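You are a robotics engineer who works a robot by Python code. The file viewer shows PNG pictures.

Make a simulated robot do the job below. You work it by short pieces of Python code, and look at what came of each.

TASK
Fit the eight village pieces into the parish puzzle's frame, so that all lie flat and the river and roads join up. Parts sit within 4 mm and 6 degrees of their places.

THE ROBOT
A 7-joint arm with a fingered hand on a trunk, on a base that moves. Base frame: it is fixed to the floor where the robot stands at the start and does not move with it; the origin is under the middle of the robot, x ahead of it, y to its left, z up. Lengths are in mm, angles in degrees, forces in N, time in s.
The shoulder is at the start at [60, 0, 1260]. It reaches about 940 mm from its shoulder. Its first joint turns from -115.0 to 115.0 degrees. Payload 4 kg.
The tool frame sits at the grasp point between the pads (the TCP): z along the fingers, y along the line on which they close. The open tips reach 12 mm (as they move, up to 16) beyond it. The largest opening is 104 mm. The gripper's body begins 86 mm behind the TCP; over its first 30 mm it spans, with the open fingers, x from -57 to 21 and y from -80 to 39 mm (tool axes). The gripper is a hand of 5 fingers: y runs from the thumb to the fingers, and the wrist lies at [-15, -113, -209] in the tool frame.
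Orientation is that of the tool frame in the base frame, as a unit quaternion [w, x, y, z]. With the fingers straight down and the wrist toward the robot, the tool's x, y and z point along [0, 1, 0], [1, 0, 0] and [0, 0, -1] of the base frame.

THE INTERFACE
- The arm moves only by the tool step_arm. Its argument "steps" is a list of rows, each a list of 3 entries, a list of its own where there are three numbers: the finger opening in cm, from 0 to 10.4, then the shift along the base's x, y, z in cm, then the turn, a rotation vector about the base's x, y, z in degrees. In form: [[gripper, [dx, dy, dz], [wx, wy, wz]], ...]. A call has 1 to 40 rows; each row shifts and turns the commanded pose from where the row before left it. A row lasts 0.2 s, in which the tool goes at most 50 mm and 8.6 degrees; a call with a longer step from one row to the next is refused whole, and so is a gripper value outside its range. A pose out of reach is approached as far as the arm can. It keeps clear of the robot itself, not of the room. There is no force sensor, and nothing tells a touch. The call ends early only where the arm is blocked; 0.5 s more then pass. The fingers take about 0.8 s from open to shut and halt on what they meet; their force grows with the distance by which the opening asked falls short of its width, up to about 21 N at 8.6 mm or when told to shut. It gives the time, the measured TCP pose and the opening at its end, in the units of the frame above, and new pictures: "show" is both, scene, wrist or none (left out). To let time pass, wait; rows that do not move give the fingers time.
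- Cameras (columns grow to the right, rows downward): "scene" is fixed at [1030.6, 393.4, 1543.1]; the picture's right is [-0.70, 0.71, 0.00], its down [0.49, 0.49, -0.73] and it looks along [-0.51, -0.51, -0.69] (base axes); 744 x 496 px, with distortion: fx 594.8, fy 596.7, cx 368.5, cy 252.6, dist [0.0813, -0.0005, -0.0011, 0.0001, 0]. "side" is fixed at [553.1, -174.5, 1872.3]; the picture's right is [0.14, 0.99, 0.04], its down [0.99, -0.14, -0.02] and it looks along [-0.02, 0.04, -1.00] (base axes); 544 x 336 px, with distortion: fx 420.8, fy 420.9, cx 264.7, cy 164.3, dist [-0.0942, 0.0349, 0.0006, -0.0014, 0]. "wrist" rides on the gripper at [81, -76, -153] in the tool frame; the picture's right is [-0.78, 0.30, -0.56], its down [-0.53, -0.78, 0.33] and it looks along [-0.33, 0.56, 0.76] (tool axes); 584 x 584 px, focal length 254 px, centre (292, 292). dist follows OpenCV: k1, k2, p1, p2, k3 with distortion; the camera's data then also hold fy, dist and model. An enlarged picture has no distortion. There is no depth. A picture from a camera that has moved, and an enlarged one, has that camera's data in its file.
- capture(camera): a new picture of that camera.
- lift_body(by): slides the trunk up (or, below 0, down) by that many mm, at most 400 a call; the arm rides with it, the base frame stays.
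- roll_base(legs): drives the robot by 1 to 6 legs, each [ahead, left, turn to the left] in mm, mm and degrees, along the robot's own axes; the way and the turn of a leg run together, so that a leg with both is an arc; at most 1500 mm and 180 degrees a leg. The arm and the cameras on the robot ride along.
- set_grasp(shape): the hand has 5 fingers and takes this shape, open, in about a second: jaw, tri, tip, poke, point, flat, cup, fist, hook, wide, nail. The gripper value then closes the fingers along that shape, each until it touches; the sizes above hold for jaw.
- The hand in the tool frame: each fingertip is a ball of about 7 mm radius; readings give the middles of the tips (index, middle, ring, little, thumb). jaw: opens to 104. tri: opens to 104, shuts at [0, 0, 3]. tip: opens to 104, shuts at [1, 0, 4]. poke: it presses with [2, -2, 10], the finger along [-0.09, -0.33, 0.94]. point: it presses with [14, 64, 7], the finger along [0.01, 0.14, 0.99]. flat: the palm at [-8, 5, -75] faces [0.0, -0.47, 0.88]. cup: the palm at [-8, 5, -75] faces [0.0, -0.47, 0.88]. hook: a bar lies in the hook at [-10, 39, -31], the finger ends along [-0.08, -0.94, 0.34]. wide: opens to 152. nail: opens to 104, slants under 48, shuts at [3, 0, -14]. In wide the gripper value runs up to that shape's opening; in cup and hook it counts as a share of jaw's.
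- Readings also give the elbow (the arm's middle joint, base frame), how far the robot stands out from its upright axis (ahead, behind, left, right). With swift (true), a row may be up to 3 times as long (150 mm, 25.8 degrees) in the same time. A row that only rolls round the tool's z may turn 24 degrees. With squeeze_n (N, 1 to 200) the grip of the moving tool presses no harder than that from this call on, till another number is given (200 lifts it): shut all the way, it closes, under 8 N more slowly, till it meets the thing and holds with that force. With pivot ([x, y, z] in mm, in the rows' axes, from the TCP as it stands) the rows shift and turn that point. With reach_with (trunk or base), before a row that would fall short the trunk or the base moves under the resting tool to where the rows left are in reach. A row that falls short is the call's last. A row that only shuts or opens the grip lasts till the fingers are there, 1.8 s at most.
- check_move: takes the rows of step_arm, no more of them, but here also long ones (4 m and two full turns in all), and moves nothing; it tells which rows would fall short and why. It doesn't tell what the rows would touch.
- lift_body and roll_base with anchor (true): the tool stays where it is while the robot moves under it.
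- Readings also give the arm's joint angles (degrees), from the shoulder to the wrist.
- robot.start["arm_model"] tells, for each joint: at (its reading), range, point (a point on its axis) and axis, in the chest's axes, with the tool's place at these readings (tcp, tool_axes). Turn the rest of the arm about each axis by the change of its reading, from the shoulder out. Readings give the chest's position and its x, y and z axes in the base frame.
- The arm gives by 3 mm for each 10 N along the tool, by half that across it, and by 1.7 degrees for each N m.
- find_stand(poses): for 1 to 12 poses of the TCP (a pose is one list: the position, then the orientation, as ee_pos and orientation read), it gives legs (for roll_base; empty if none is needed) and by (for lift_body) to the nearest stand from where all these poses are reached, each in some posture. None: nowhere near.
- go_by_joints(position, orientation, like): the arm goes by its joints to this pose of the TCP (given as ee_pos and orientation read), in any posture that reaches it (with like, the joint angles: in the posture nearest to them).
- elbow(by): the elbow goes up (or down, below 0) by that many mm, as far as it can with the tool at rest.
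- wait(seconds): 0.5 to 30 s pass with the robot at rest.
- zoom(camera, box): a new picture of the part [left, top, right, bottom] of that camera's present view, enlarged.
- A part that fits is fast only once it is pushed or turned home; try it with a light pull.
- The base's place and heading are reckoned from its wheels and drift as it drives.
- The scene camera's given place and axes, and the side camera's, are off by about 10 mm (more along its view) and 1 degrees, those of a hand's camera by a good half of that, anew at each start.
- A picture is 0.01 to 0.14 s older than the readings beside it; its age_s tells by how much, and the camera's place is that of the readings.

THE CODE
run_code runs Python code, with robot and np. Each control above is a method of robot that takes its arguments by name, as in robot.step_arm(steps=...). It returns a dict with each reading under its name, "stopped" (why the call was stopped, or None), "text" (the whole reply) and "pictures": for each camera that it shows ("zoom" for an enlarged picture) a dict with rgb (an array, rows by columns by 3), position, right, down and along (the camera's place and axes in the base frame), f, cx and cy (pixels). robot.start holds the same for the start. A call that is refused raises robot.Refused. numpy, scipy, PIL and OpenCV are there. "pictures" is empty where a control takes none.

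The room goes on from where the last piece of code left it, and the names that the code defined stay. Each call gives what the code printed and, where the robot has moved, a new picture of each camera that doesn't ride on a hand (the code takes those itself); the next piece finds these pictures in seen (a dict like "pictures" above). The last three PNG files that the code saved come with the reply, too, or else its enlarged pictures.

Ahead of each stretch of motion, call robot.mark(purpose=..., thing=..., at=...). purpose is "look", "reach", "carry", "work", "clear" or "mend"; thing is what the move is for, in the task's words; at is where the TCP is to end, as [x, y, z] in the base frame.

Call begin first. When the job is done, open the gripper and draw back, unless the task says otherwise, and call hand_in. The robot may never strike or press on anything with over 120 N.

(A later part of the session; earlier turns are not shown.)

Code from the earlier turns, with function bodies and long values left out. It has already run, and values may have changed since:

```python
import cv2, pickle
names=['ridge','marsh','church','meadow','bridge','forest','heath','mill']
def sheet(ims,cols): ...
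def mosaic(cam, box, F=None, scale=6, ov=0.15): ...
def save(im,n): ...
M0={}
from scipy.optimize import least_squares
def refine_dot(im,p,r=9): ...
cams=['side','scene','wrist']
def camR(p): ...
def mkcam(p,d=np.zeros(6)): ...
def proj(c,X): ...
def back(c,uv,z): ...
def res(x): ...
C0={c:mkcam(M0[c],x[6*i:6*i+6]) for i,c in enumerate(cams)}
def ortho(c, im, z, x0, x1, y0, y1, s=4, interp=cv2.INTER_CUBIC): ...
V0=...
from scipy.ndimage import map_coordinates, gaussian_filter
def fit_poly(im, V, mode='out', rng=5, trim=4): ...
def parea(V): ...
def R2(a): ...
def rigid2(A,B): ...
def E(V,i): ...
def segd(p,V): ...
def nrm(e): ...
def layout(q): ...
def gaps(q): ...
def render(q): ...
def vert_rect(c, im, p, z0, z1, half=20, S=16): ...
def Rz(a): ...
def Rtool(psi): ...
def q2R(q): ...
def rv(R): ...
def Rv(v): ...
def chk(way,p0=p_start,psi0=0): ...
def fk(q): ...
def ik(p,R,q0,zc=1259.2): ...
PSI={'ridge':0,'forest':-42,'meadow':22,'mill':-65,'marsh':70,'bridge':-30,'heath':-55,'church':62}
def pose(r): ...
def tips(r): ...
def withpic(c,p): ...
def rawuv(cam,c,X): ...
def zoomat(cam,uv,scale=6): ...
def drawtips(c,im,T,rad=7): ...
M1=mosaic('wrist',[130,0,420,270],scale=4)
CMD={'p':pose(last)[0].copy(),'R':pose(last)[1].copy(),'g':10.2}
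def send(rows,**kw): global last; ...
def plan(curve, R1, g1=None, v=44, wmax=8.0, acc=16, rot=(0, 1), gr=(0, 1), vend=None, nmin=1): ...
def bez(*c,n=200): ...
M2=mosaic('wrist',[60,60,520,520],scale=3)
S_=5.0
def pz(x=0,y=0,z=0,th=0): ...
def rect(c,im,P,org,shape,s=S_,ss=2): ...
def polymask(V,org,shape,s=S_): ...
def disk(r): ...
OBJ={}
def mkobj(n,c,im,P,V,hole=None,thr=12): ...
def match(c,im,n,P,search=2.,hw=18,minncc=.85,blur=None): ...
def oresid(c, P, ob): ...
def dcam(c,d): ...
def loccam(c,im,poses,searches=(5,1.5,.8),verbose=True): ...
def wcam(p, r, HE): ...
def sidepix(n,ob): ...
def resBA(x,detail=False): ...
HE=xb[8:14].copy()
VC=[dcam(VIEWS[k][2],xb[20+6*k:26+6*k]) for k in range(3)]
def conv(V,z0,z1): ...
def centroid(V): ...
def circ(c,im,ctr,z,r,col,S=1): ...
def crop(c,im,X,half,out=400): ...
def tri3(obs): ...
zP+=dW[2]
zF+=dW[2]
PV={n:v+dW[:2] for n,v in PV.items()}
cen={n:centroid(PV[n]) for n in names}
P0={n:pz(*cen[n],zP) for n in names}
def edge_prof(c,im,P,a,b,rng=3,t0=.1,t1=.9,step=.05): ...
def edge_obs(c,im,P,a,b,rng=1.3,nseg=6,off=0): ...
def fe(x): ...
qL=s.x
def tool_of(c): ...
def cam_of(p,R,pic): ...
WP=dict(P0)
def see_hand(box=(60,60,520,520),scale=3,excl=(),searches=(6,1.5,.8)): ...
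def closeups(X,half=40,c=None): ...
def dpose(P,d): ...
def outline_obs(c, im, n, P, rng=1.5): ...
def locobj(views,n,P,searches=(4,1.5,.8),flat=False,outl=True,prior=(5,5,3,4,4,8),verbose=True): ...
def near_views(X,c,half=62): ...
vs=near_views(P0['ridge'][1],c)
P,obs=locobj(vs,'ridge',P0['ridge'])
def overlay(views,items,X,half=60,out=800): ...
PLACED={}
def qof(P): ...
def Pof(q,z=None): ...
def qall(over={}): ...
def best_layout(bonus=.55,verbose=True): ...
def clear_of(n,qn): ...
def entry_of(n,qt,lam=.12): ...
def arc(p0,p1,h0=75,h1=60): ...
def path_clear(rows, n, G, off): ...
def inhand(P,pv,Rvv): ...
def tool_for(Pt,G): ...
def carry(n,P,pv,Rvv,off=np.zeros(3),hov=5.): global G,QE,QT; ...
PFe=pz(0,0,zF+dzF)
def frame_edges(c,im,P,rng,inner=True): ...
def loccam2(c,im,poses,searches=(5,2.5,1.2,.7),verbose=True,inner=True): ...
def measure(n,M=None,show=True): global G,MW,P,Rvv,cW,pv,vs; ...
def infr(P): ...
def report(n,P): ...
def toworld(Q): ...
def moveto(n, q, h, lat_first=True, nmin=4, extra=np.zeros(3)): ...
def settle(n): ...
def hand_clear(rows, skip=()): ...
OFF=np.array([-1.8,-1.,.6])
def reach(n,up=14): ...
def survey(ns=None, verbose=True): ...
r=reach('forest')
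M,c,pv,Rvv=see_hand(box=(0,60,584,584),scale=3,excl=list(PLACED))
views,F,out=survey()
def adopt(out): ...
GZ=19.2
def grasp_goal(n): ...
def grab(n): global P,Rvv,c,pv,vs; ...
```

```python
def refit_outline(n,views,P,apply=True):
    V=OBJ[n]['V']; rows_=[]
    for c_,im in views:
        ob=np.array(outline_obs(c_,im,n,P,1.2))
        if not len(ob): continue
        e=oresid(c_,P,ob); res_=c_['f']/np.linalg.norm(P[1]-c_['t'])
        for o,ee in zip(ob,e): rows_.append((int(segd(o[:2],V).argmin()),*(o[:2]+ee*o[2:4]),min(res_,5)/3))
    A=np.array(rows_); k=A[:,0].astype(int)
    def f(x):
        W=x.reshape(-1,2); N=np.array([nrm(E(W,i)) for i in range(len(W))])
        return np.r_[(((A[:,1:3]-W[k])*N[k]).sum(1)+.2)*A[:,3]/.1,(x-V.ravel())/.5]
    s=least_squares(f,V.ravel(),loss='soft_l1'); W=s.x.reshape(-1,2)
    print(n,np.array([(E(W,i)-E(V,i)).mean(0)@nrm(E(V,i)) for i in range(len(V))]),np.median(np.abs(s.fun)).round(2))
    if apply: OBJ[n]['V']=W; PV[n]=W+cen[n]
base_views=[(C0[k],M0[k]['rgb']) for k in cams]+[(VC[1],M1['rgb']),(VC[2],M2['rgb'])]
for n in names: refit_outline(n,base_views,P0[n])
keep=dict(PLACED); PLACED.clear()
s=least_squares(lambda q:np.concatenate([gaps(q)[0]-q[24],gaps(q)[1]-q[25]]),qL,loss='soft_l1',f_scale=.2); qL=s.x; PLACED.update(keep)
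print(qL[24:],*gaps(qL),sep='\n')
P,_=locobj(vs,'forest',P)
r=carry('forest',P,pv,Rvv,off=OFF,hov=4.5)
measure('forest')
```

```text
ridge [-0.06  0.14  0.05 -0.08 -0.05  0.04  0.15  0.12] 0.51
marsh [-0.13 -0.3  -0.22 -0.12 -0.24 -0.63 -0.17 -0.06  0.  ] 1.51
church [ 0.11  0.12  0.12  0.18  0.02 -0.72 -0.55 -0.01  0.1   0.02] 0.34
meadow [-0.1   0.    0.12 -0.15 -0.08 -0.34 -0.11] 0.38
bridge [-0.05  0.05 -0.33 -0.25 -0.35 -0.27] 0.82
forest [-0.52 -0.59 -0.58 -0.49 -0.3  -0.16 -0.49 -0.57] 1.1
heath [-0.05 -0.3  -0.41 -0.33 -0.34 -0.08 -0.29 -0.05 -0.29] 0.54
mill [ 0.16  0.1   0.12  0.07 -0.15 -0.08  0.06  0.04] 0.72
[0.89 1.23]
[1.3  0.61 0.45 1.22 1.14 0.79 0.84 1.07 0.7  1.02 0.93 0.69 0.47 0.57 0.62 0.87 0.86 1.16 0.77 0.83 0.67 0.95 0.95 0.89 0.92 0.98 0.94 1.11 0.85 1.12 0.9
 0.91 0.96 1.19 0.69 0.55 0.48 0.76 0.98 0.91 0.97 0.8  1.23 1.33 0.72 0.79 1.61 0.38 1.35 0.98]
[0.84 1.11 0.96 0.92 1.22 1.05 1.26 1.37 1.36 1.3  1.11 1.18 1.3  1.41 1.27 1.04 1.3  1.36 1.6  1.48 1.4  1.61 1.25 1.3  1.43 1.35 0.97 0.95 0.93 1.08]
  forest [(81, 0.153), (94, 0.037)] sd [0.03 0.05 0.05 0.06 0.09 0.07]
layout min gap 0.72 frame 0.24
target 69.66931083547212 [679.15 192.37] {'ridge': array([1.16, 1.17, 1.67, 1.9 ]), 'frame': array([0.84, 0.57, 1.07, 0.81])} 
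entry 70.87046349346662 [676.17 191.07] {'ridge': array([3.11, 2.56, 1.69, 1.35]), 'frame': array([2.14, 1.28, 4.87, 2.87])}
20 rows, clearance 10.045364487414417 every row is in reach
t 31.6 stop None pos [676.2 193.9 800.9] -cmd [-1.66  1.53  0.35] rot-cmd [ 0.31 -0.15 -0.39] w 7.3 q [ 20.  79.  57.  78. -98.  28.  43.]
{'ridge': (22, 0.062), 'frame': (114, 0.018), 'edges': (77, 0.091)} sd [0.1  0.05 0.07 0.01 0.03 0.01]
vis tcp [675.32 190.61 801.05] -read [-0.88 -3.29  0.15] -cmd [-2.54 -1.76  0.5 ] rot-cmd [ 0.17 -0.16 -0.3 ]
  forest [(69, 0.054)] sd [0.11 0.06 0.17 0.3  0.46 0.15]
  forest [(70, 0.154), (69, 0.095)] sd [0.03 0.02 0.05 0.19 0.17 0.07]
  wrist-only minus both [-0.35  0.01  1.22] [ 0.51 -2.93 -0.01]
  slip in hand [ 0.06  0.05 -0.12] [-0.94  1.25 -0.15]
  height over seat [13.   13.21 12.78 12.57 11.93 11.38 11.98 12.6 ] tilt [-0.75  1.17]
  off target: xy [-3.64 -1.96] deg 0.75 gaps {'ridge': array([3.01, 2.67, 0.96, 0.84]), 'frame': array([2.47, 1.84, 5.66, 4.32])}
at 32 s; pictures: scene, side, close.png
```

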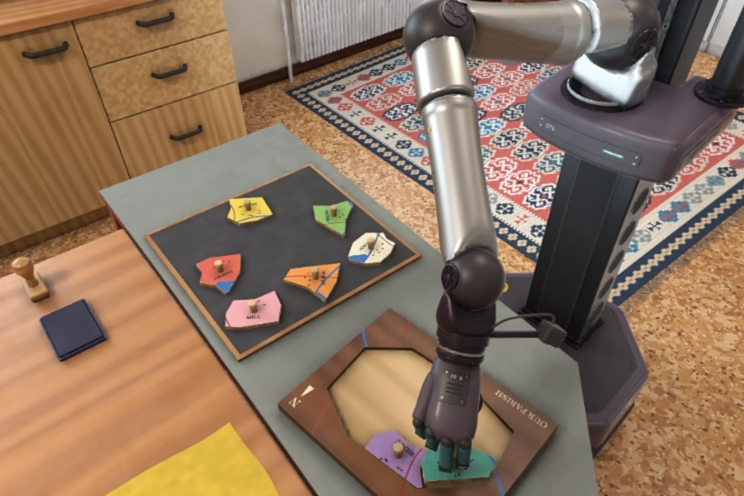

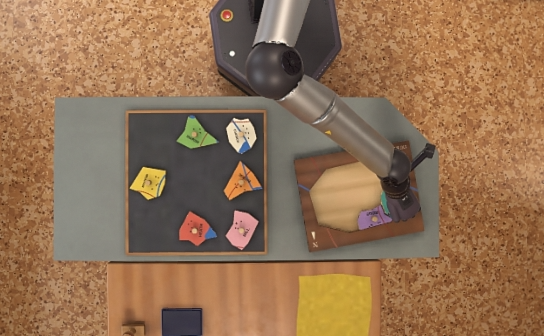

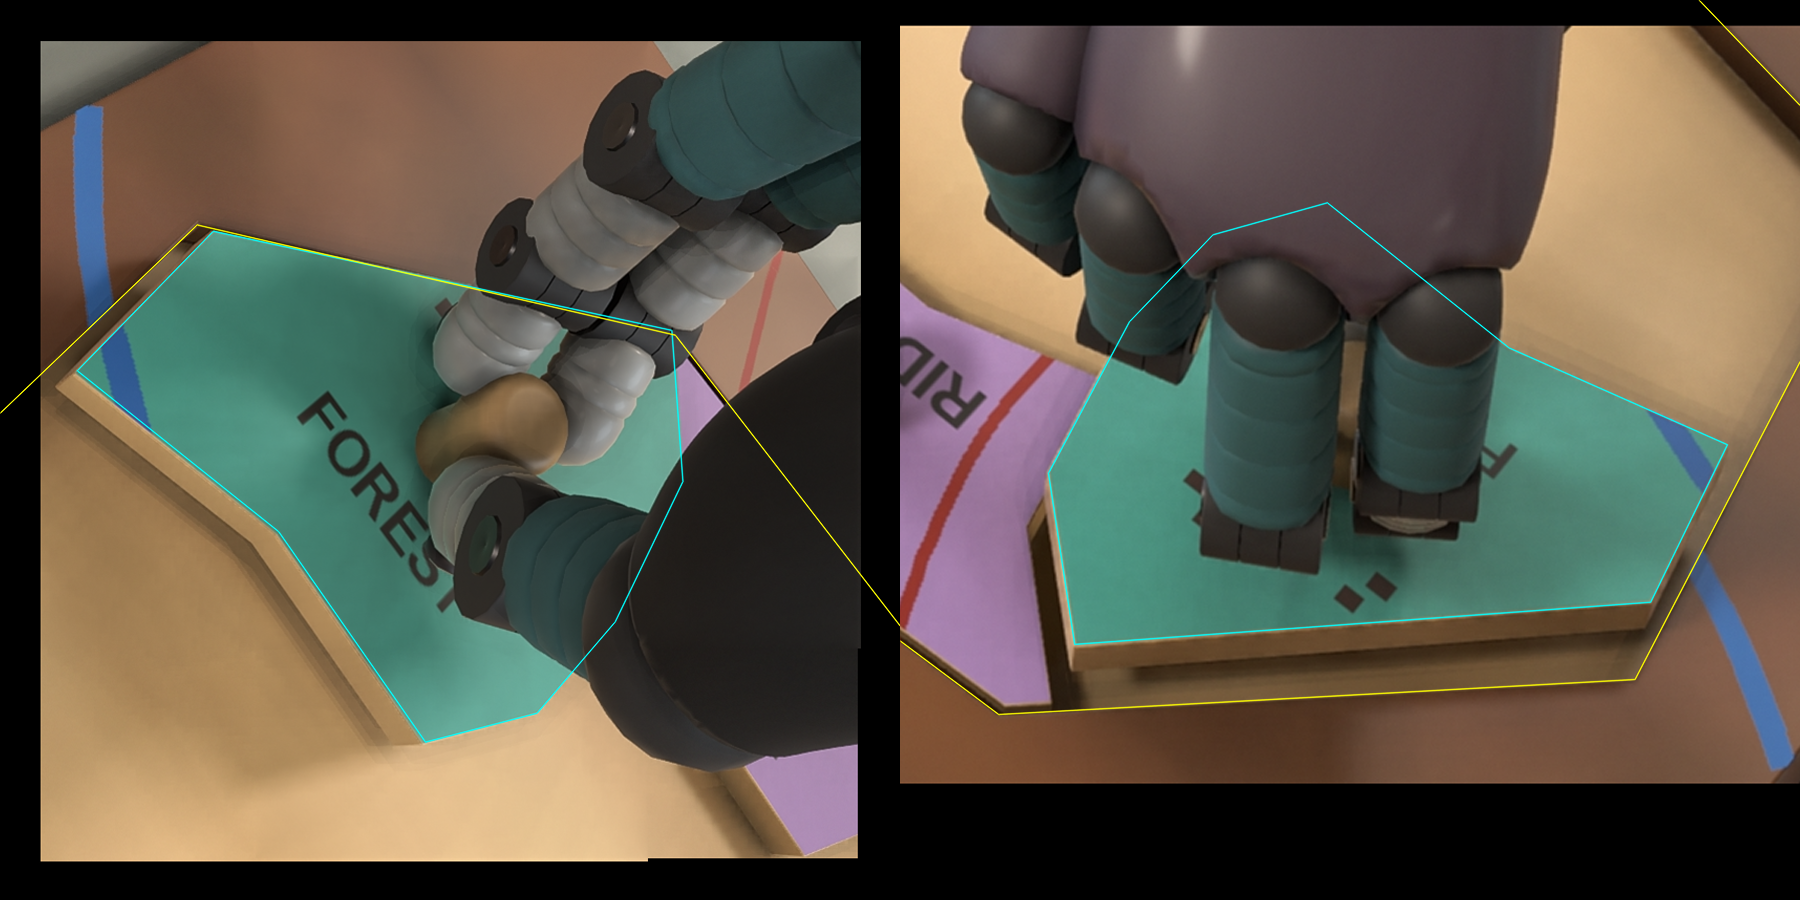

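```python
g_=gaussian_filter(M0['side']['rgb'].astype(float).max(2),.7)
for n in names:
    v=fit_poly(g_,np.array(V0[n])+.5,rng=3); v=fit_poly(g_,v,rng=2.5)
    PV[n]=back(C0['side'],v,zP)[:,:2]; OBJ[n]['V']=PV[n]-cen[n]
s=least_squares(lambda q:np.concatenate([gaps(q)[0]-q[24],gaps(q)[1]-q[25]]),qL,loss='soft_l1',f_scale=.2); qL=s.x; print(qL[24:])
def outline_obs(c,im,n,P,rng=1.5):
    V=OBJ[n]['V']; out=[]; o=np.arange(-rng-1.6,rng+1.2+1e-6,.05)
    for k in range(len(V)):
        a,b=E(V,k); l=np.linalg.norm(b-a); nn=nrm(np.array([a,b])); tt=(b-a)/l
        for t in np.arange(2.5,l-2.4,3.):
            p=a+t*tt; X=p+np.linspace(-1,1,7)[:,None,None]*tt+o[None,:,None]*nn
            uv=proj(c,np.concatenate([X,np.zeros(X.shape[:2]+(1,))],-1)@P[0].T+P[1])-.5
            if uv.min()<4 or uv[...,0].max()>im.shape[1]-4 or uv[...,1].max()>im.shape[0]-4: continue
            m=cv2.remap(im,uv[...,0].astype(np.float32),uv[...,1].astype(np.float32),cv2.INTER_CUBIC).astype(float).mean(0)
            ij=((p-2*nn-OBJ[n]['org'])*S_).astype(int); ref=OBJ[n]['T'][ij[0],ij[1]]; ins=m[:10].mean(0)
            if ins.sum()<.45*ref.sum() or np.linalg.norm(ins/ins.sum()-ref/ref.sum())>.04 or m[:14].std(0).max()>6: continue
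            dev=np.linalg.norm(m-ins,axis=1); i=np.argmax(dev>50)
            if dev[i]<=50 or i<20 or i>len(o)-14: continue
            u=m[i+8:i+14].mean(0)-ins
            if np.linalg.norm(u)<45: continue
            fr_=(m-ins)@u/(u@u); j=np.argmax(fr_>.5)
            if j<12: continue
            oo=o[j-1]+.05*(.5-fr_[j-1])/(fr_[j]-fr_[j-1])
            out.append((*(p-.05*nn),*nn,*proj(c,np.r_[p+oo*nn,0]@P[0].T+P[1]),.35,2))
    return out
for n in names:
    o_=[]
    for c_,im in base_views:
        ob=np.array(outline_obs(c_,im,n,P0[n],1.2))
        if len(ob): e=oresid(c_,P0[n],ob); o_.append((len(e),np.median(e).round(2).item(),np.median(np.abs(e-np.median(e))).round(2).item()))
    print(n,o_)
QT=best_layout()['forest']; QE=entry_of('forest',QT); print(clear_of('forest',QT),clear_of('forest',QE))
P1,_=locobj(vs[:1],'forest',P); P,_=locobj(vs,'forest',P); print(P1[1]-P[1],rv(P1[0]@P[0].T)); G=inhand(P,pv,Rvv); report('forest',P)
```

```text
[0.63 1.06]
ridge [(76, 0.03, 0.03), (70, 0.02, 0.06), (77, -0.06, 0.12), (71, -0.05, 0.05)]
marsh [(87, 0.06, 0.05), (84, -0.0, 0.08), (85, 0.06, 0.16), (50, -0.17, 0.32), (87, -0.1, 0.27)]
church [(76, 0.02, 0.02), (76, -0.06, 0.09), (65, 0.03, 0.06), (56, 0.1, 0.05)]
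meadow [(79, 0.04, 0.03), (80, -0.08, 0.09), (1, -1.11, 0.0), (27, 0.08, 0.09), (45, 0.0, 0.05)]
bridge [(92, 0.02, 0.04), (88, -0.21, 0.2), (1, -0.22, 0.0), (62, -0.15, 0.18)]
forest [(77, 0.02, 0.06), (77, -0.2, 0.23), (50, -0.35, 0.26), (74, -0.53, 0.38), (75, -0.61, 0.3)]
heath [(90, 0.05, 0.02), (90, -0.1, 0.18), (71, -0.22, 0.14), (25, -0.19, 0.25), (10, -0.39, 0.15)]
mill [(86, 0.01, 0.03), (84, -0.0, 0.25), (85, 0.01, 0.15), (79, 0.04, 0.2), (44, 0.27, 0.06)]
layout min gap 0.77 frame 0.17
{'ridge': array([0.91, 1.02, 1.1 , 1.24]), 'frame': array([0.27, 0.26, 0.67, 0.32])} {'ridge': array([6.11, 5.22, 1.87, 1.  ]), 'frame': array([2.07, 0.99, 8.81, 5.33])}
  forest [(75, 0.072)] sd [0.13 0.06 0.23 0.23 0.21 0.16]
  forest [(75, 0.217), (70, 0.178)] sd [0.04 0.02 0.06 0.21 0.18 0.09]
[ 0.68 -0.19 -1.21] [-0.24 -0.05  0.  ]
  height over seat [12.23 12.22 12.17 12.13 12.1  12.15 12.19 12.22] tilt [-0.09  0.03]
  off target: xy [-3.64 -1.99] deg 1.06 gaps {'ridge': array([2.83, 2.45, 0.55, 0.2 ]), 'frame': array([2.05, 1.51, 5.33, 3.45])}
at 32 s; pictures: none, as the robot has not moved
```

```python
NV=np.cross([200,160,105.],[1,1,1.]); NV/=np.linalg.norm(NV)
for n in names: OBJ[n]['VP']=OBJ[n]['V'].copy()
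def outline_obs(c,im,n,P,rng=1.5):
    V=OBJ[n]['VP']; out=[]; o=np.arange(-rng-1.6,rng+1.2+1e-6,.05)
    for k in range(len(V)):
        a,b=E(V,k); l=np.linalg.norm(b-a); nn=nrm(np.array([a,b])); tt=(b-a)/l
        for t in np.arange(2.5,l-2.4,3.):
            p=a+t*tt; X=p+np.linspace(-1.3,1.3,11)[:,None,None]*tt+o[None,:,None]*nn
            uv=proj(c,np.concatenate([X,np.zeros(X.shape[:2]+(1,))],-1)@P[0].T+P[1])-.5
            if uv.min()<4 or uv[...,0].max()>im.shape[1]-4 or uv[...,1].max()>im.shape[0]-4: continue
            m=cv2.remap(im,uv[...,0].astype(np.float32),uv[...,1].astype(np.float32),cv2.INTER_CUBIC).astype(float).mean(0)
            ij=((p-2*nn-OBJ[n]['org'])*S_).astype(int); ref=OBJ[n]['T'][ij[0],ij[1]]; ins=m[:10].mean(0)
            if ins.sum()<.45*ref.sum() or np.linalg.norm(ins/ins.sum()-ref/ref.sum())>.04 or m[:14].std(0).max()>6: continue
            if n=='church' and ins[0]>ins[2]: ax=np.array([0,.3,1.])
            elif n=='bridge' and ins[0]>ins[2]: ax=np.array([1,-.75,-.55])
            elif ins[2]>1.5*ins[0] and ins[2]>1.2*ins[1]: ax=np.array([-.55,0,1.])
            else: ax=NV
            sg=m@ax; si=ins@ax
            if abs(si)<14: continue
            fr_=1-sg/si; i=np.argmax(fr_>.35)
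            if fr_[i]<=.35 or i<18 or i>len(o)-12: continue
            lev=np.clip(fr_[i+6:i+12].mean(),.4,1.1)/2; j=np.argmax(fr_>lev)
            if j<12 or fr_[j]<=lev: continue
            oo=o[j-1]+.05*(lev-fr_[j-1])/(fr_[j]-fr_[j-1])
            out.append((*p,*nn,*proj(c,np.r_[p+oo*nn,0]@P[0].T+P[1]),.4,2))
    return out
def refit_print(n,views,P):
    V=OBJ[n]['VP']; rows_=[]
    for c_,im in views:
        ob=np.array(outline_obs(c_,im,n,P,1.2))
        if not len(ob): continue
        e=oresid(c_,P,ob); res_=c_['f']/np.linalg.norm(P[1]-c_['t'])
        for o,ee in zip(ob,e): rows_.append((int(segd(o[:2],V).argmin()),*(o[:2]+ee*o[2:4]),min(res_,5)/3))
    A=np.array(rows_); k=A[:,0].astype(int)
    def f(x):
        W=x.reshape(-1,2); N=np.array([nrm(E(W,i)) for i in range(len(W))])
        return np.r_[((A[:,1:3]-W[k])*N[k]).sum(1)*A[:,3]/.1,(x-V.ravel())/.7]
    s=least_squares(f,V.ravel(),loss='soft_l1'); W=s.x.reshape(-1,2); V=OBJ[n]['V']
    print(n,np.array([(E(W,i)-E(V,i)).mean(0)@nrm(E(V,i)) for i in range(len(V))])); OBJ[n]['VP']=W
for n in names:
    refit_print(n,base_views,P0[n]); o_=[]
    for c_,im in base_views:
        ob=np.array(outline_obs(c_,im,n,P0[n],1.2))
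        if len(ob): e=oresid(c_,P0[n],ob); o_.append((len(e),np.median(e).round(2).item(),np.median(np.abs(e-np.median(e))).round(2).item()))
    print('   ',o_)
P1,_=locobj(vs[:1],'forest',P); P,_=locobj(vs,'forest',P); print(P1[1]-P[1],rv(P1[0]@P[0].T)); G=inhand(P,pv,Rvv); report('forest',P)
```

```text
ridge [-0.48 -0.23 -0.31 -0.43 -0.38 -0.25 -0.29 -0.26]
    [(73, -0.06, 0.03), (70, 0.02, 0.08), (75, -0.04, 0.06), (68, 0.07, 0.02)]
marsh [-0.6  -0.36 -0.57 -0.5  -0.32 -0.93 -0.45 -0.32 -0.29]
    [(90, -0.08, 0.03), (86, -0.0, 0.04), (87, -0.0, 0.05), (52, -0.11, 0.05), (90, 0.11, 0.03)]
church [-0.    0.02 -0.02  0.05 -0.07 -0.91 -0.72 -0.16 -0.03 -0.07]
    [(75, 0.02, 0.03), (75, -0.01, 0.05), (64, -0.02, 0.03), (57, 0.03, 0.05)]
meadow [-0.47 -0.55 -0.34 -0.5  -0.31 -0.58 -0.27]
    [(80, -0.0, 0.04), (79, 0.03, 0.07), (3, -1.44, 0.39), (26, 0.02, 0.08), (44, -0.04, 0.16)]
bridge [-0.5  -0.44 -0.47 -0.58 -0.61 -0.65]
    [(88, -0.04, 0.08), (86, -0.0, 0.08), (6, -0.37, 0.43), (61, 0.14, 0.05)]
forest [-0.84 -0.74 -0.77 -0.69 -0.5  -0.42 -0.59 -0.63]
    [(77, 0.07, 0.05), (77, 0.14, 0.03), (51, -0.12, 0.07), (74, -0.47, 0.15), (73, -0.18, 0.07)]
heath [-0.49 -0.45 -0.51 -0.36 -0.52 -0.37 -0.48 -0.32 -0.49]
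    [(87, -0.01, 0.04), (87, 0.05, 0.05), (67, -0.06, 0.03), (35, -0.18, 0.07), (11, -0.02, 0.04)]
mill [-0.44 -0.46 -0.32 -0.31 -0.4  -0.44 -0.72 -0.51]
    [(82, -0.0, 0.06), (80, 0.07, 0.05), (82, -0.11, 0.17), (76, -0.33, 0.22), (42, -0.02, 0.07)]
  forest [(77, 0.075)] sd [0.12 0.05 0.2  0.21 0.19 0.14]
  forest [(76, 0.218), (67, 0.148)] sd [0.04 0.02 0.06 0.25 0.2  0.09]
[-0.72  0.12  1.18] [ 0.91 -0.06  0.01]
  height over seat [12.53 12.56 12.34 12.18 11.98 11.98 12.22 12.41] tilt [-0.38  0.33]
  off target: xy [-3.71 -1.96] deg 0.94 gaps {'ridge': array([2.84, 2.52, 0.52, 0.22]), 'frame': array([1.97, 1.49, 5.33, 3.62])}
at 32 s; pictures: none, as the robot has not moved
```

```python
def showres(c,im,items,X,half=70,out=950,gain=20):
    e,o=crop(c,im,X,half,out)
    for P_,ob in items:
        if not len(ob): continue
        r_=oresid(c,P_,ob)
        for q,rr in zip(ob,r_):
            a=proj(e,np.r_[q[:2],0]@P_[0].T+P_[1]); b=proj(e,np.r_[q[:2]+gain*rr*q[2:4],0]@P_[0].T+P_[1])
            if np.abs(np.r_[a,b]).max()<5000:
                cv2.circle(o,tuple(int(z) for z in a),2,(255,255,255),-1); cv2.line(o,tuple(int(z) for z in a),tuple(int(z) for z in b),(255,0,0) if q[7]>1.5 else (0,0,255),2,cv2.LINE_AA)
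    return o
ims=[]
for c_,im in vs:
    it=[(P,np.array(match(c_,im,'forest',P,.8)+outline_obs(c_,im,'forest',P,.8))),(PFe,np.array(frame_edges(c_,im,WP['frame'],1.2))),(WP['frame'],np.array(match(c_,im,'frame',WP['frame'],1.2))),(WP['ridge'],np.array(match(c_,im,'ridge',WP['ridge'],1.2)+outline_obs(c_,im,'ridge',WP['ridge'],.8)))]
    ims.append(showres(c_,im,it,P[1]))
save(sheet(ims,2),'res.png')
c_,ob=loccam2(cW,MW['rgb'],{k:v for k,v in WP.items() if k!='forest'})
save(showres(cW,MW['rgb'],list(ob.values()),cW['t']+cW['R']@[0,40,170],190,1500),'res2.png')
```

```text
{'ridge': (20, 0.059), 'frame': (114, 0.018), 'edges': (77, 0.096)} sd [0.1  0.05 0.07 0.01 0.03 0.01]
at 32 s; pictures: res.png, res2.png
```

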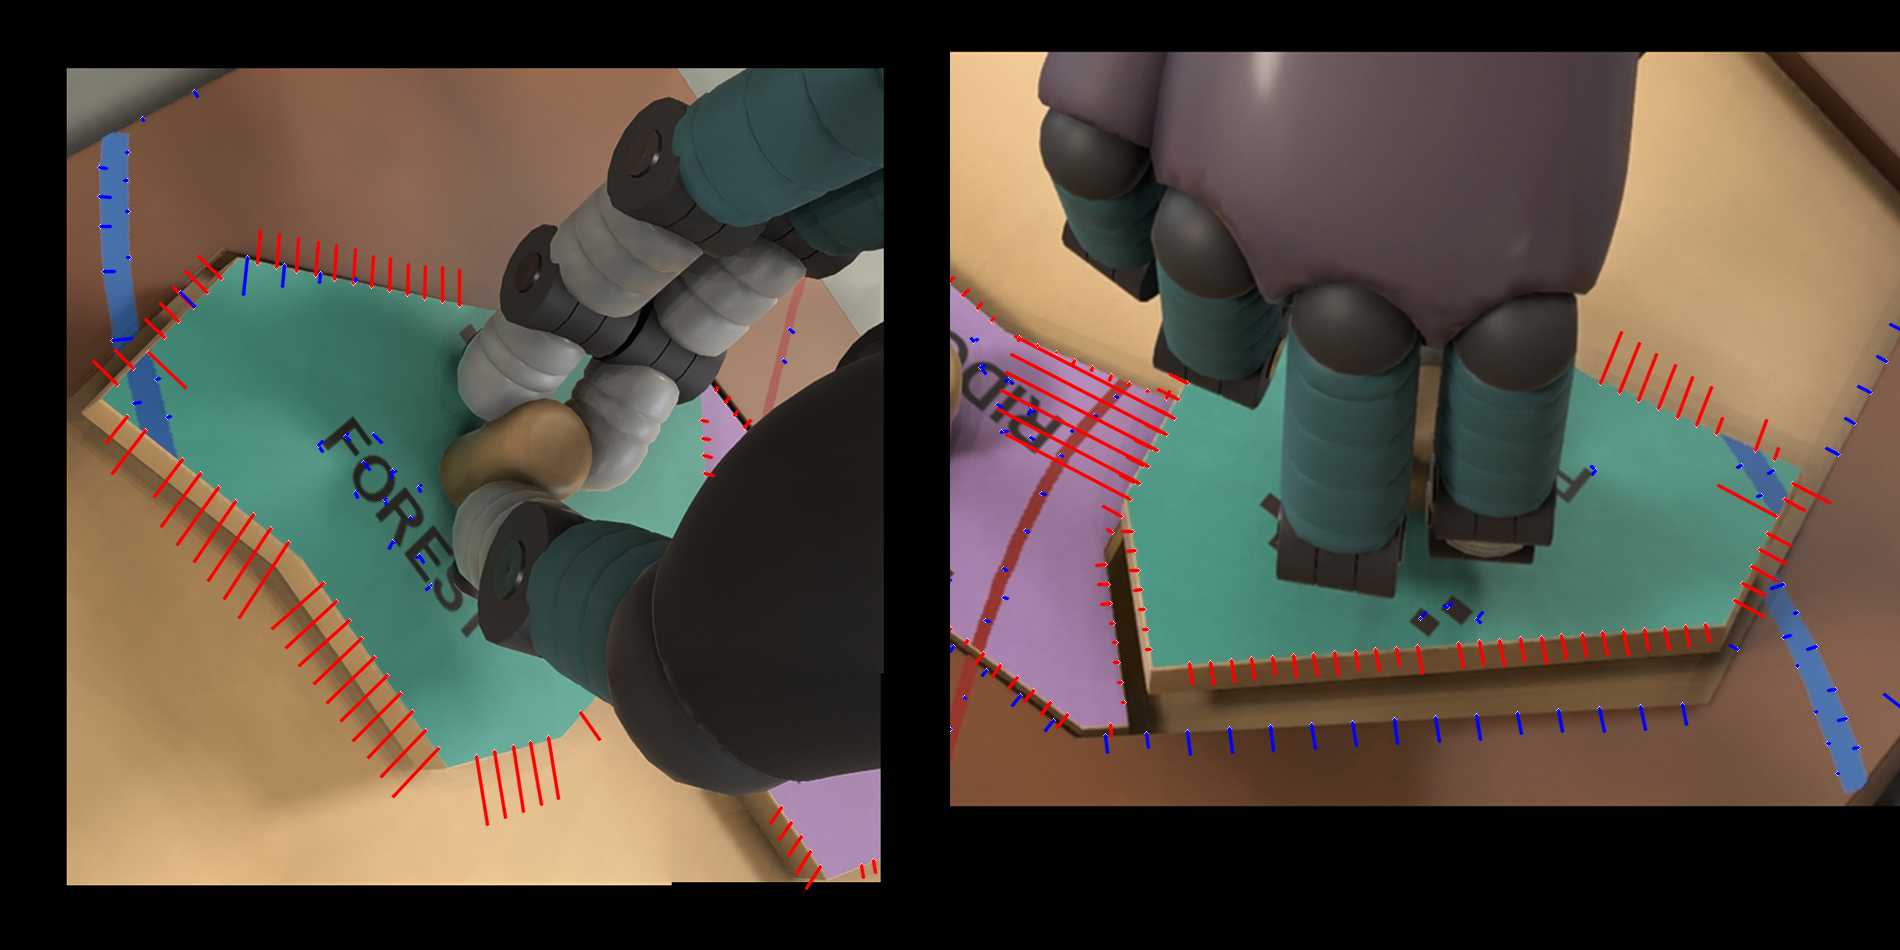

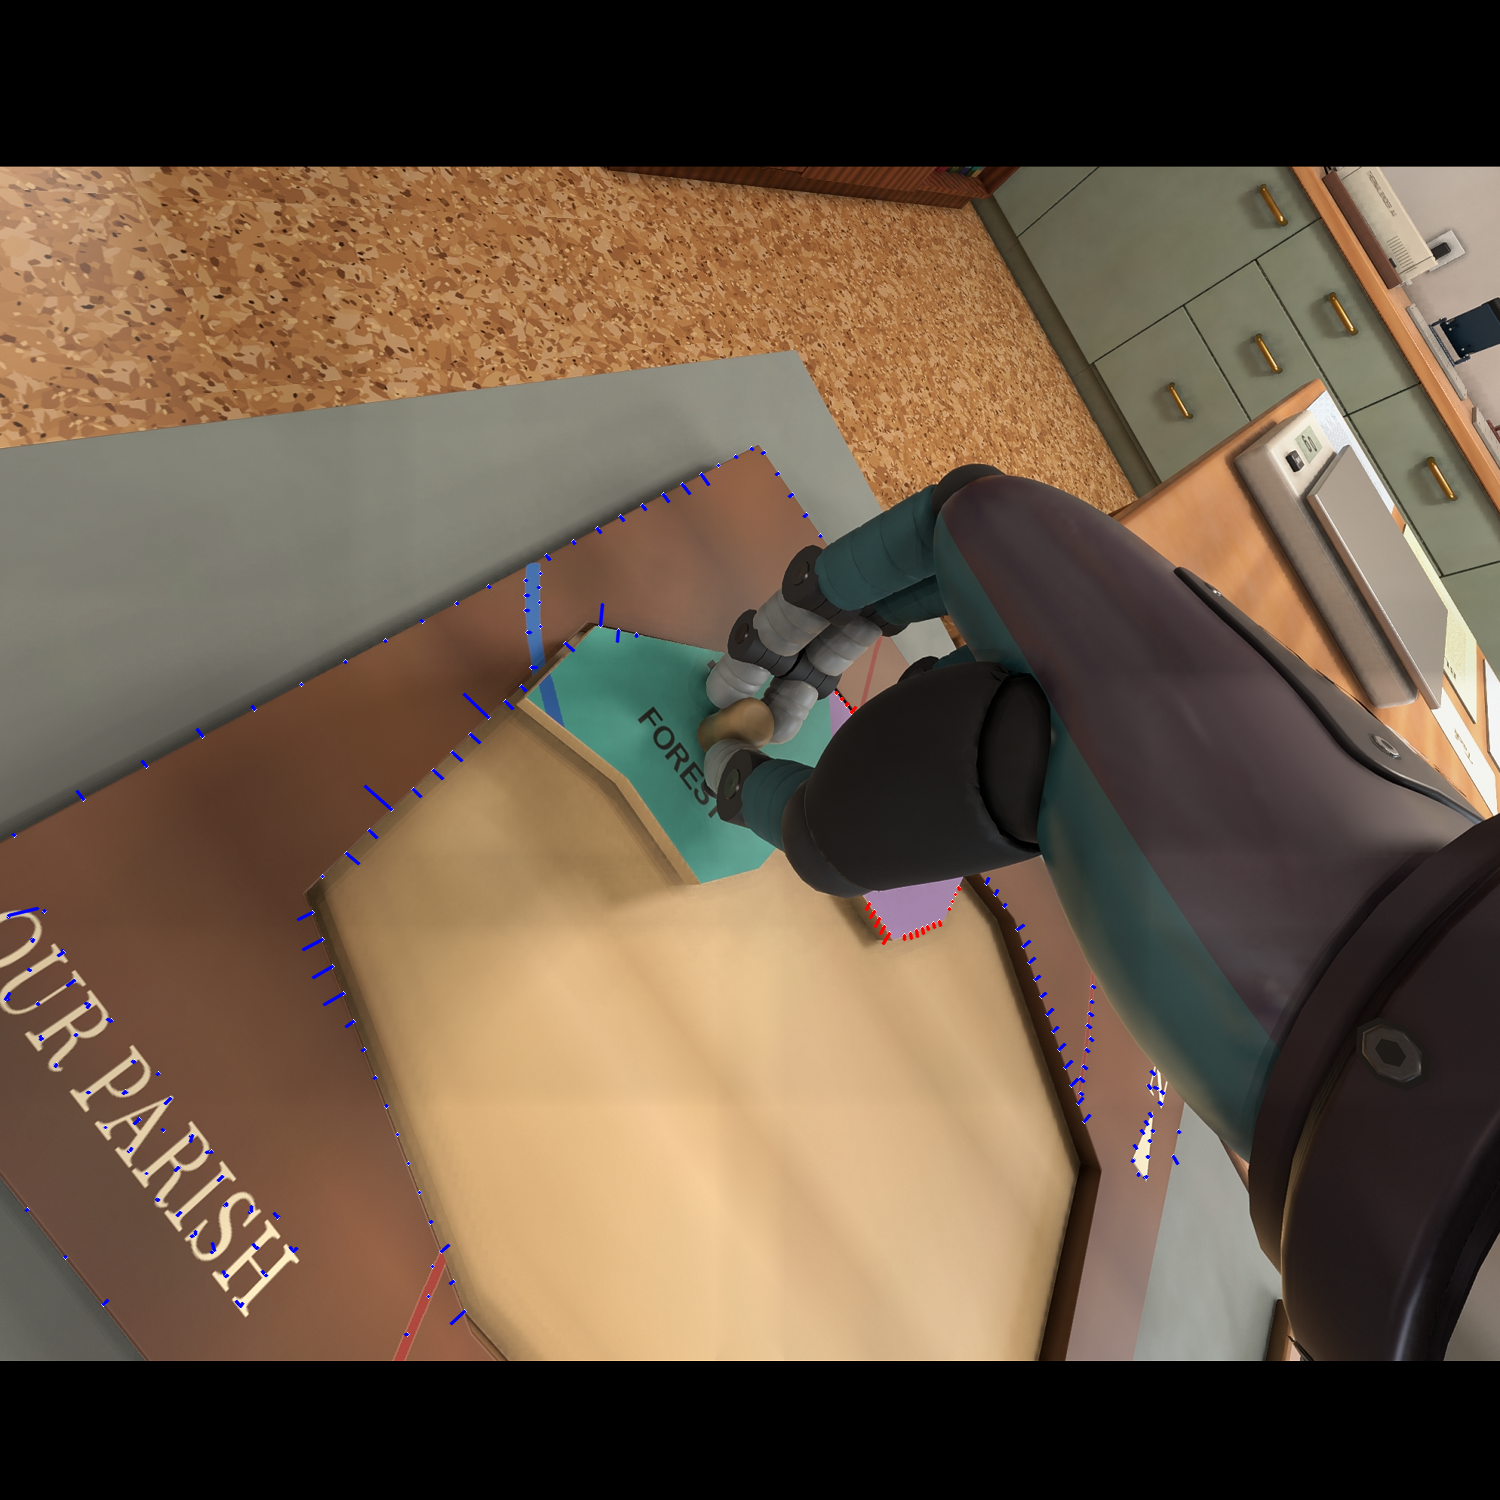

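```python
def locobj(views,n,P,searches=(4,1.5,.8),flat=False,outl=True,prior=(5,5,3,4,4,8),verbose=True):
    Pi=P; nv=len(views)
    for sr in searches:
        obs=[(c,np.array(match(c,im,n,P,sr)+(outline_obs(c,im,n,P,min(sr,1.2)) if outl and sr<2 else []))) for c,im in views]; obs=[(c,o) for c,o in obs if len(o)]
        if not obs: print('no matches',n); return P,None
        pr=np.array([5,5,100,100,100,8]) if flat else np.array(prior,float); mk=np.array([1,1,0,0,0,1]) if flat else np.ones(6)
        def f(x):
            Q=dpose(P,x[:6]*mk)
            return np.concatenate([(oresid(c,Q,o)-x[6+i]*(o[:,7]>1.5))*o[:,6]/.07 for i,(c,o) in enumerate(obs)]+[np.r_[Q[1]-Pi[1],rv(Q[0]@Pi[0].T)]/pr,x[:6]*(1-mk),x[6:]/.3])
        s=least_squares(f,np.zeros(6+len(obs)),loss='soft_l1'); s=least_squares(f,s.x,loss='cauchy',f_scale=1.5); P=dpose(P,s.x[:6]*mk)
    sd=np.sqrt(np.diag(np.linalg.pinv(s.jac.T@s.jac)))[:6]
    if verbose: print(' ',n,[(len(o),round(float(np.median(np.abs(oresid(c,P,o)-s.x[6+i]*(o[:,7]>1.5)))),3)) for i,(c,o) in enumerate(obs)],'dil',s.x[6:],'sd',sd)
    return P,obs
def entry_of(n,qt,lam=.22):
    f=lambda d:np.r_[np.exp(-(np.concatenate(list(clear_of(n,qt+d*[.02,1,1]).values()))-1)/.7),lam*d*[3,1,1]]
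    return qt+least_squares(f,np.zeros(3)).x*[.02,1,1]
P1,_=locobj(vs[:1],'forest',P); P,_=locobj(vs,'forest',P); print(P1[1]-P[1],rv(P1[0]@P[0].T)); G=inhand(P,pv,Rvv); report('forest',P)
QE=entry_of('forest',QT); print(QE-QT,clear_of('forest',QE))
```

```text
forest [(76, 0.041)] dil [0.35] sd [0.15 0.05 0.27 0.22 0.17 0.1 ]
  forest [(76, 0.045), (68, 0.048)] dil [0.32 0.18] sd [0.03 0.02 0.05 0.15 0.15 0.06]
[ 0.09 -0.03 -0.17] [ 0.19 -0.03  0.07]
  height over seat [12.45 12.53 12.36 12.29 12.05 11.84 12.07 12.3 ] tilt [-0.28  0.43]
  off target: xy [-3.74 -1.99] deg 0.94 gaps {'ridge': array([2.87, 2.54, 0.51, 0.21]), 'frame': array([1.99, 1.5 , 5.38, 3.66])}
[ 0.02 -3.38 -1.24] {'ridge': array([3.28, 2.75, 1.37, 0.86]), 'frame': array([1.54, 0.83, 4.82, 2.45])}
at 32 s; pictures: none, as the robot has not moved
```

```python
r=moveto('forest',QE*.8+QT*.2,3.5)
measure('forest')
```

```text
shift [ 0.9   0.92 -8.68] turn [ 0.28 -0.43  0.17]
t 32.7 stop None pos [677.6 193.4 791.9] -cmd [-1.16  0.11  0.03] rot-cmd [ 0.23  0.16 -0.15] w 6.9 q [  20.   80.   58.   78. -100.   28.   43.]
{'ridge': (26, 0.074), 'frame': (107, 0.014), 'edges': (77, 0.119)} sd [0.11 0.05 0.07 0.02 0.03 0.01]
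vis tcp [675.5  190.79 792.63] -read [-2.1  -2.61  0.73] -cmd [-3.27 -2.5   0.76] rot-cmd [ 0.07  0.13 -0.05]
  forest [(77, 0.032)] dil [0.35] sd [0.14 0.05 0.25 0.2  0.18 0.1 ]
  forest [(77, 0.041), (68, 0.051)] dil [0.32 0.2 ] sd [0.03 0.02 0.04 0.13 0.14 0.05]
  wrist-only minus both [ 0.13 -0.06 -0.22] [ 0.06 -0.13 -0.01]
  slip in hand [-0.19  0.09 -0.13] [ 0.92  1.3  -0.32]
  height over seat [3.44 4.03 4.54 5.3  4.62 2.09 2.28 2.9 ] tilt [0.82 1.58]
  off target: xy [-3.71 -1.66] deg 1.04 gaps {'ridge': array([3.34, 2.97, 1.06, 0.72]), 'frame': array([1.53, 1.  , 5.18, 3.32])}
at 33 s; pictures: scene, side, close.png
```

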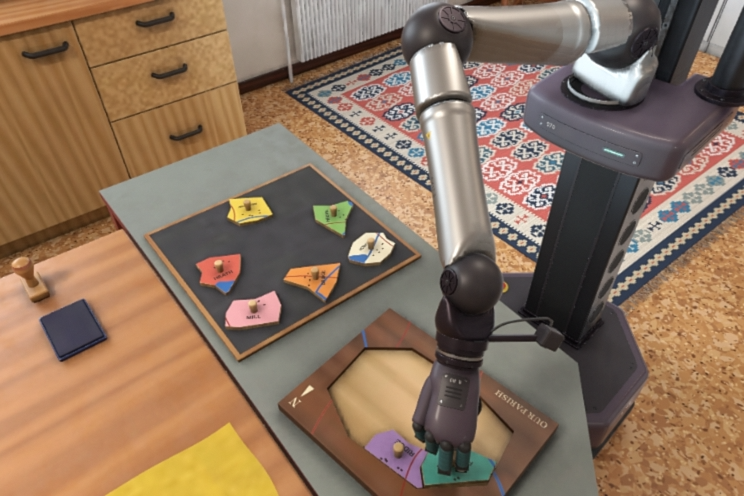

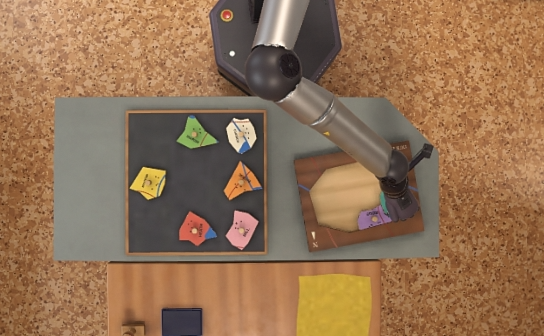

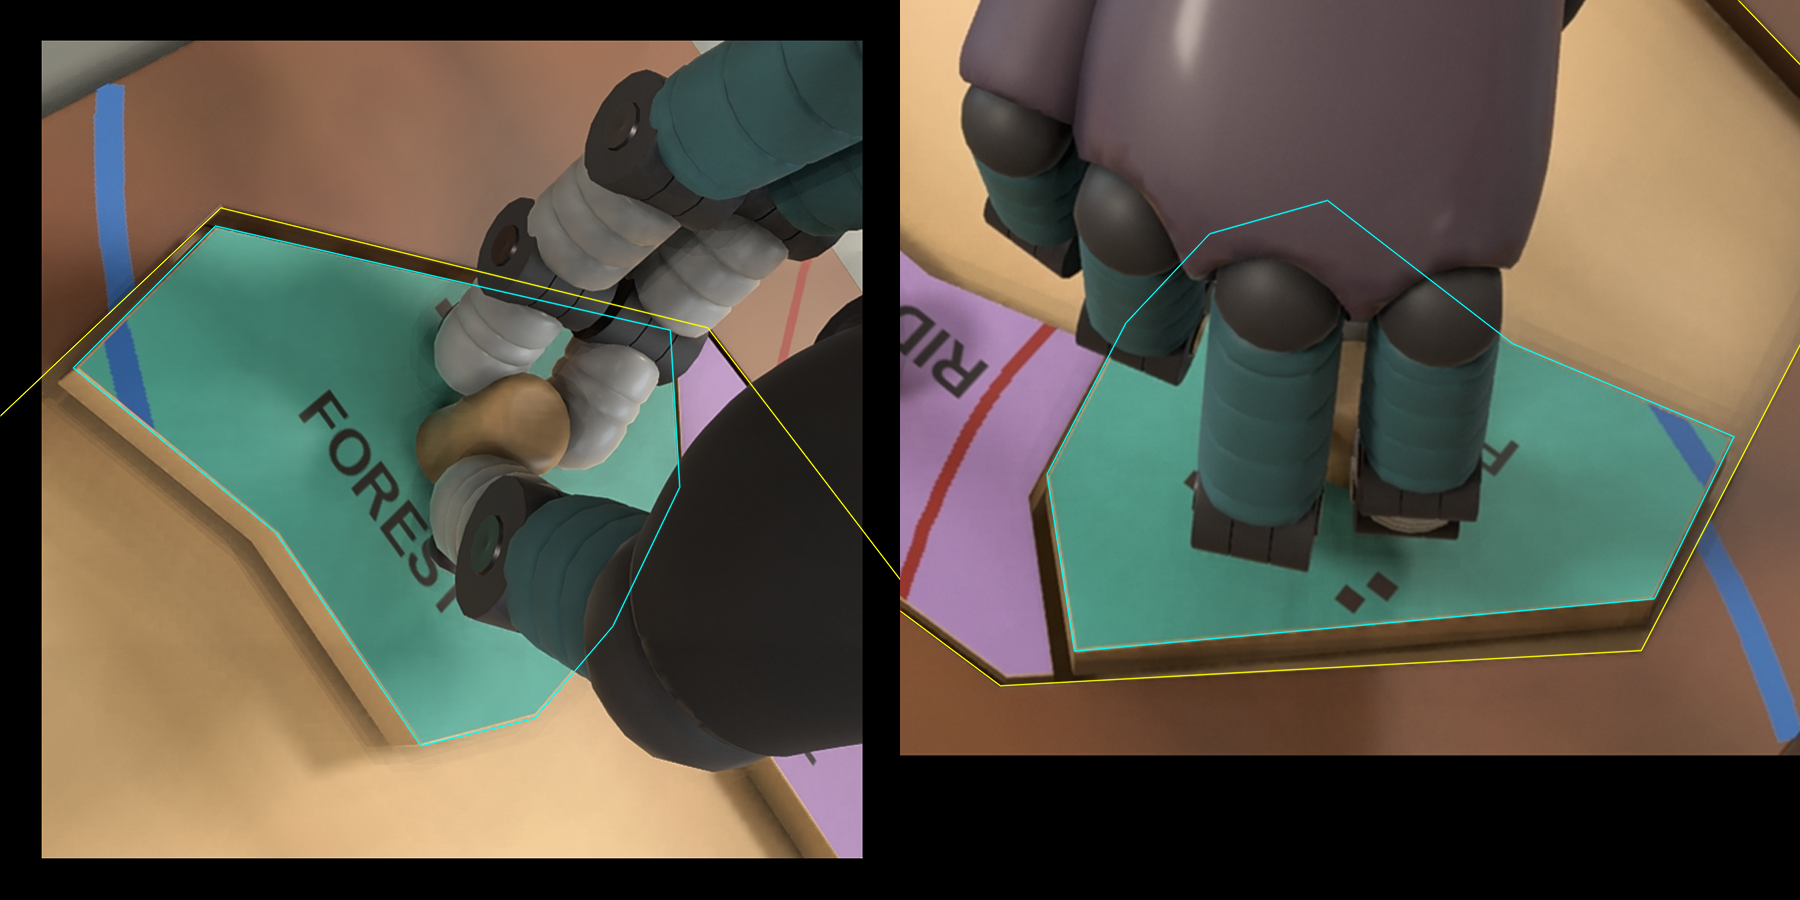

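```python
r=moveto('forest',QT,0.6,nmin=4)
measure('forest')
```

```text
shift [ 3.22  1.93 -3.04] turn [-0.84 -1.57 -1.04]
t 33.8 stop None pos [680.8 193.8 788. ] -cmd [-1.19 -1.41 -0.83] rot-cmd [ 0.24  0.11 -0.36] w 6.4 q [  18.   80.   56.   78. -104.   28.   49.]
{'ridge': (28, 0.069), 'frame': (85, 0.023), 'edges': (71, 0.069)} sd [0.11 0.05 0.08 0.01 0.03 0.01]
vis tcp [679.24 192.36 789.3 ] -read [-1.56 -1.44  1.3 ] -cmd [-2.75 -2.85  0.47] rot-cmd [ 0.1   0.25 -0.17]
  forest [(72, 0.029)] dil [0.35] sd [0.17 0.06 0.27 0.23 0.21 0.11]
  forest [(71, 0.04), (68, 0.05)] dil [0.33 0.21] sd [0.03 0.02 0.05 0.14 0.16 0.06]
  wrist-only minus both [ 0.13 -0.07 -0.21] [ 0.07 -0.12 -0.02]
  slip in hand [ 0.21  0.33 -0.02] [-0.69  0.58 -0.11]
  height over seat [ 0.88  0.97  0.57  0.31 -0.1  -0.22  0.24  0.64] tilt [-0.67  0.71]
  off target: xy [ 0.69 -0.02] deg -0.22 gaps {'ridge': array([0.29, 0.51, 0.75, 1.  ]), 'frame': array([0.38, 0.48, 0.2 , 0.18])}
at 34 s; pictures: scene, side, close.png
```

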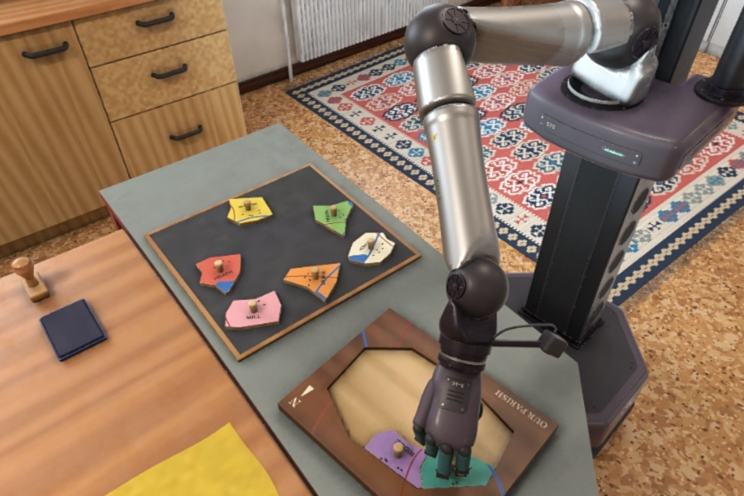

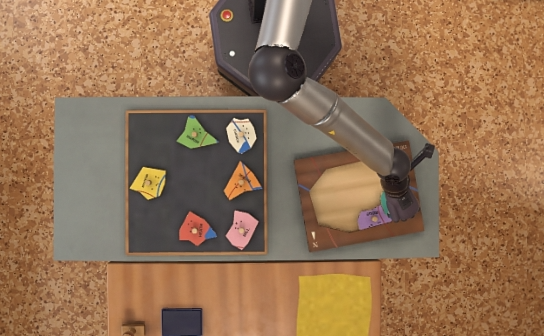

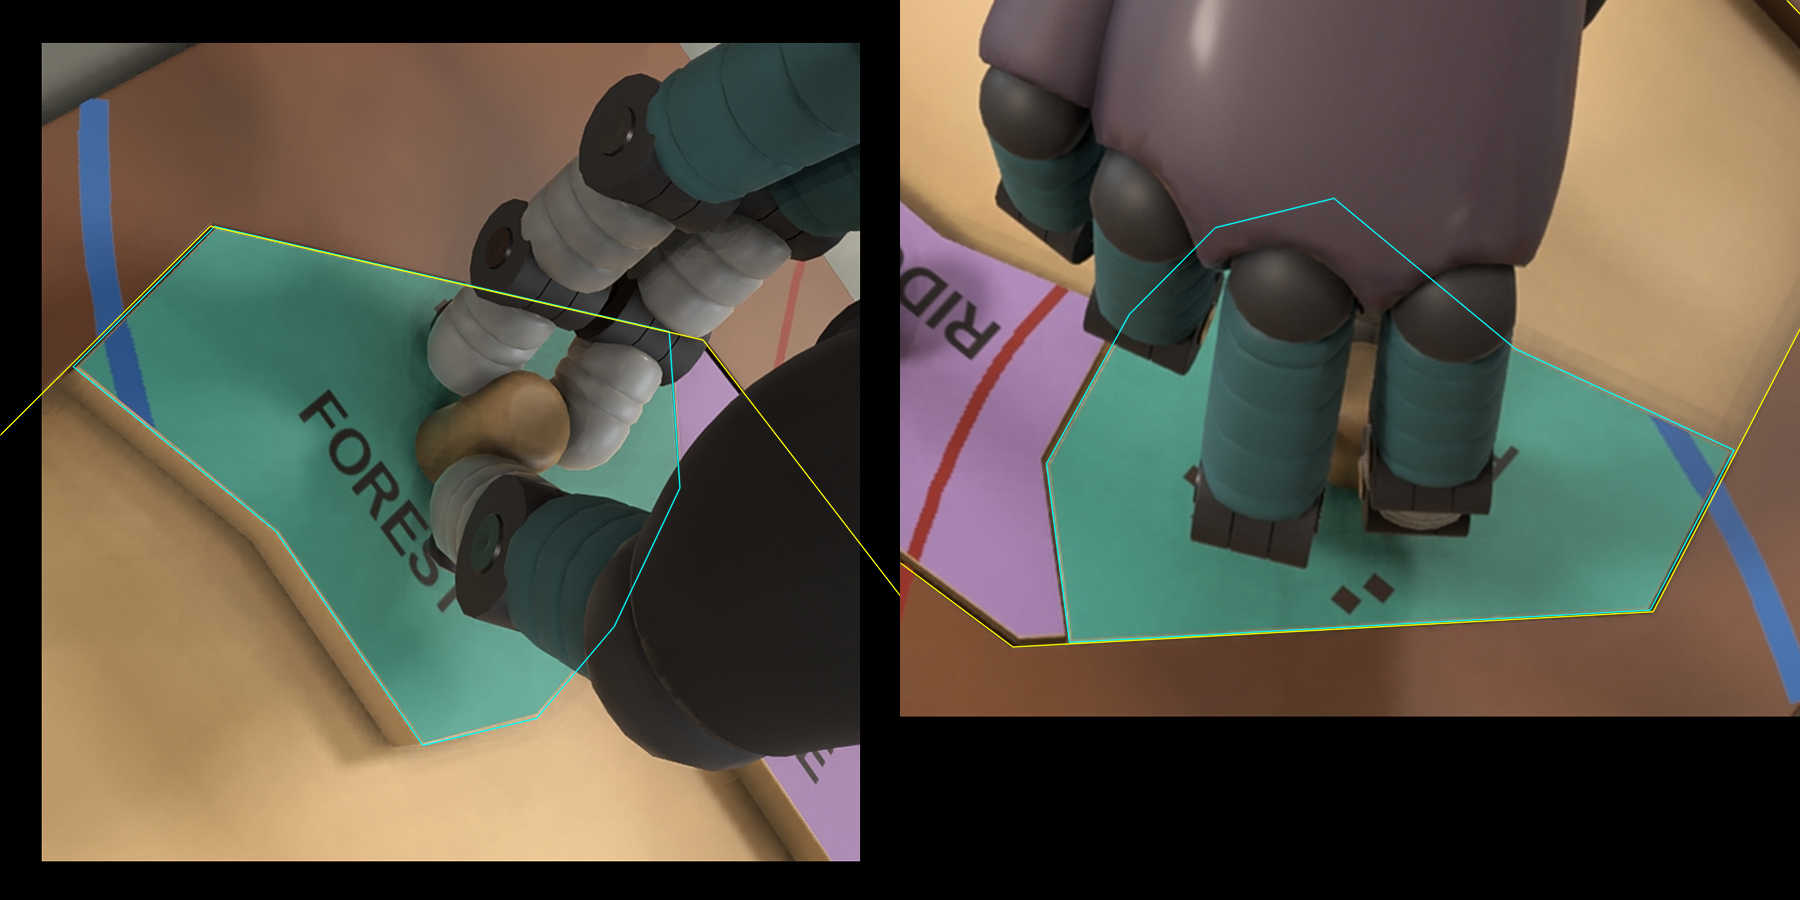

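```python
def release(n,dz=-.3):
    robot.mark(purpose='clear',thing=n+' piece',at=[float(z) for z in np.round(pv+[0,0,40])])
    r=send([[1.0,[0,0,dz/10],[0,0,0]],[1.7,[0,0,0],[0,0,0]],[2.6,[0,0,0],[0,0,0]]]); measure(n); settle(n)
release('forest')
V=np.c_[OBJ['forest']['V'],np.zeros(8)]@P[0].T+P[1]
assert np.abs(V[:,2]-zF).max()<.8
r=reach('meadow')
M,c,pv,Rvv=see_hand(box=(0,60,584,584),scale=3,excl=list(PLACED))
views,F,out=survey(); adopt(out)
for n in PLACED: print(n,clear_of(n,PLACED[n]))
```

```text
t 35.7 stop None pos [680.6 195.3 787.9] -cmd [-1.39  0.09 -0.63] rot-cmd [ 0.24  0.11 -0.36] w 26.3 q [  18.   80.   56.   78. -105.   28.   49.]
{'ridge': (26, 0.045), 'frame': (85, 0.023), 'edges': (71, 0.097)} sd [0.11 0.05 0.08 0.01 0.03 0.01]
vis tcp [678.85 192.71 788.19] -read [-1.75 -2.59  0.29] -cmd [-3.14 -2.51 -0.34] rot-cmd [ 0.1   0.25 -0.14]
  forest [(69, 0.032)] dil [0.32] sd [0.18 0.06 0.29 0.28 0.19 0.12]
  forest [(68, 0.044), (48, 0.061)] dil [0.33 0.19] sd [0.03 0.02 0.06 0.18 0.17 0.07]
  wrist-only minus both [ 0.08 -0.01 -0.13] [ 0.28 -0.16  0.1 ]
  slip in hand [ 0.23 -0.33  0.7 ] [ 0.69 -0.6   0.04]
  height over seat [-0.11 -0.08 -0.06 -0.02 -0.07 -0.22 -0.2  -0.15] tilt [0.03 0.11]
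  off target: xy [ 0.53 -0.  ] deg -0.16 gaps {'ridge': array([0.46, 0.65, 0.91, 1.13]), 'frame': array([0.29, 0.36, 0.21, 0.1 ])}
19 rows, clearance 2.916468427962382 every row is in reach
t 40.8 stop None pos [ 541.9 -448.3  800.4] -cmd [ 0.27 -2.16  0.86] rot-cmd [ 0.19 -0.13  0.02] w 28.3 q [ 77.  96.  82.  48. -57.  58. -62.]
{'marsh': (8, 0.028), 'meadow': (55, 0.015), 'bridge': (77, 0.012), 'heath': (42, 0.042), 'mill': (22, 0.032)}
vis tcp [ 539.9  -447.21  800.55] -read [-2.    1.09  0.15] -cmd [-1.73 -1.07  1.01] rot-cmd [ 0.07 -0.12  0.05]
frame moved [-0.02  0.02  0.  ] 0.011
ridge moved [ 0.01 -0.    0.05] [ 0.04 -0.05 -0.  ] height 0.01 0.09
forest moved [0.05 0.06 0.25] [-0.16  0.05  0.05] height 0.04 0.27
ridge {'forest': array([0.48, 0.64, 0.97, 1.17]), 'frame': array([0.99, 1.16, 1.38, 0.7 ])}
forest {'ridge': array([0.48, 0.64, 0.97, 1.17]), 'frame': array([ 0.28,  0.32,  0.16, -0.02])}
at 41 s; pictures: scene, side, close.png, top.png
```

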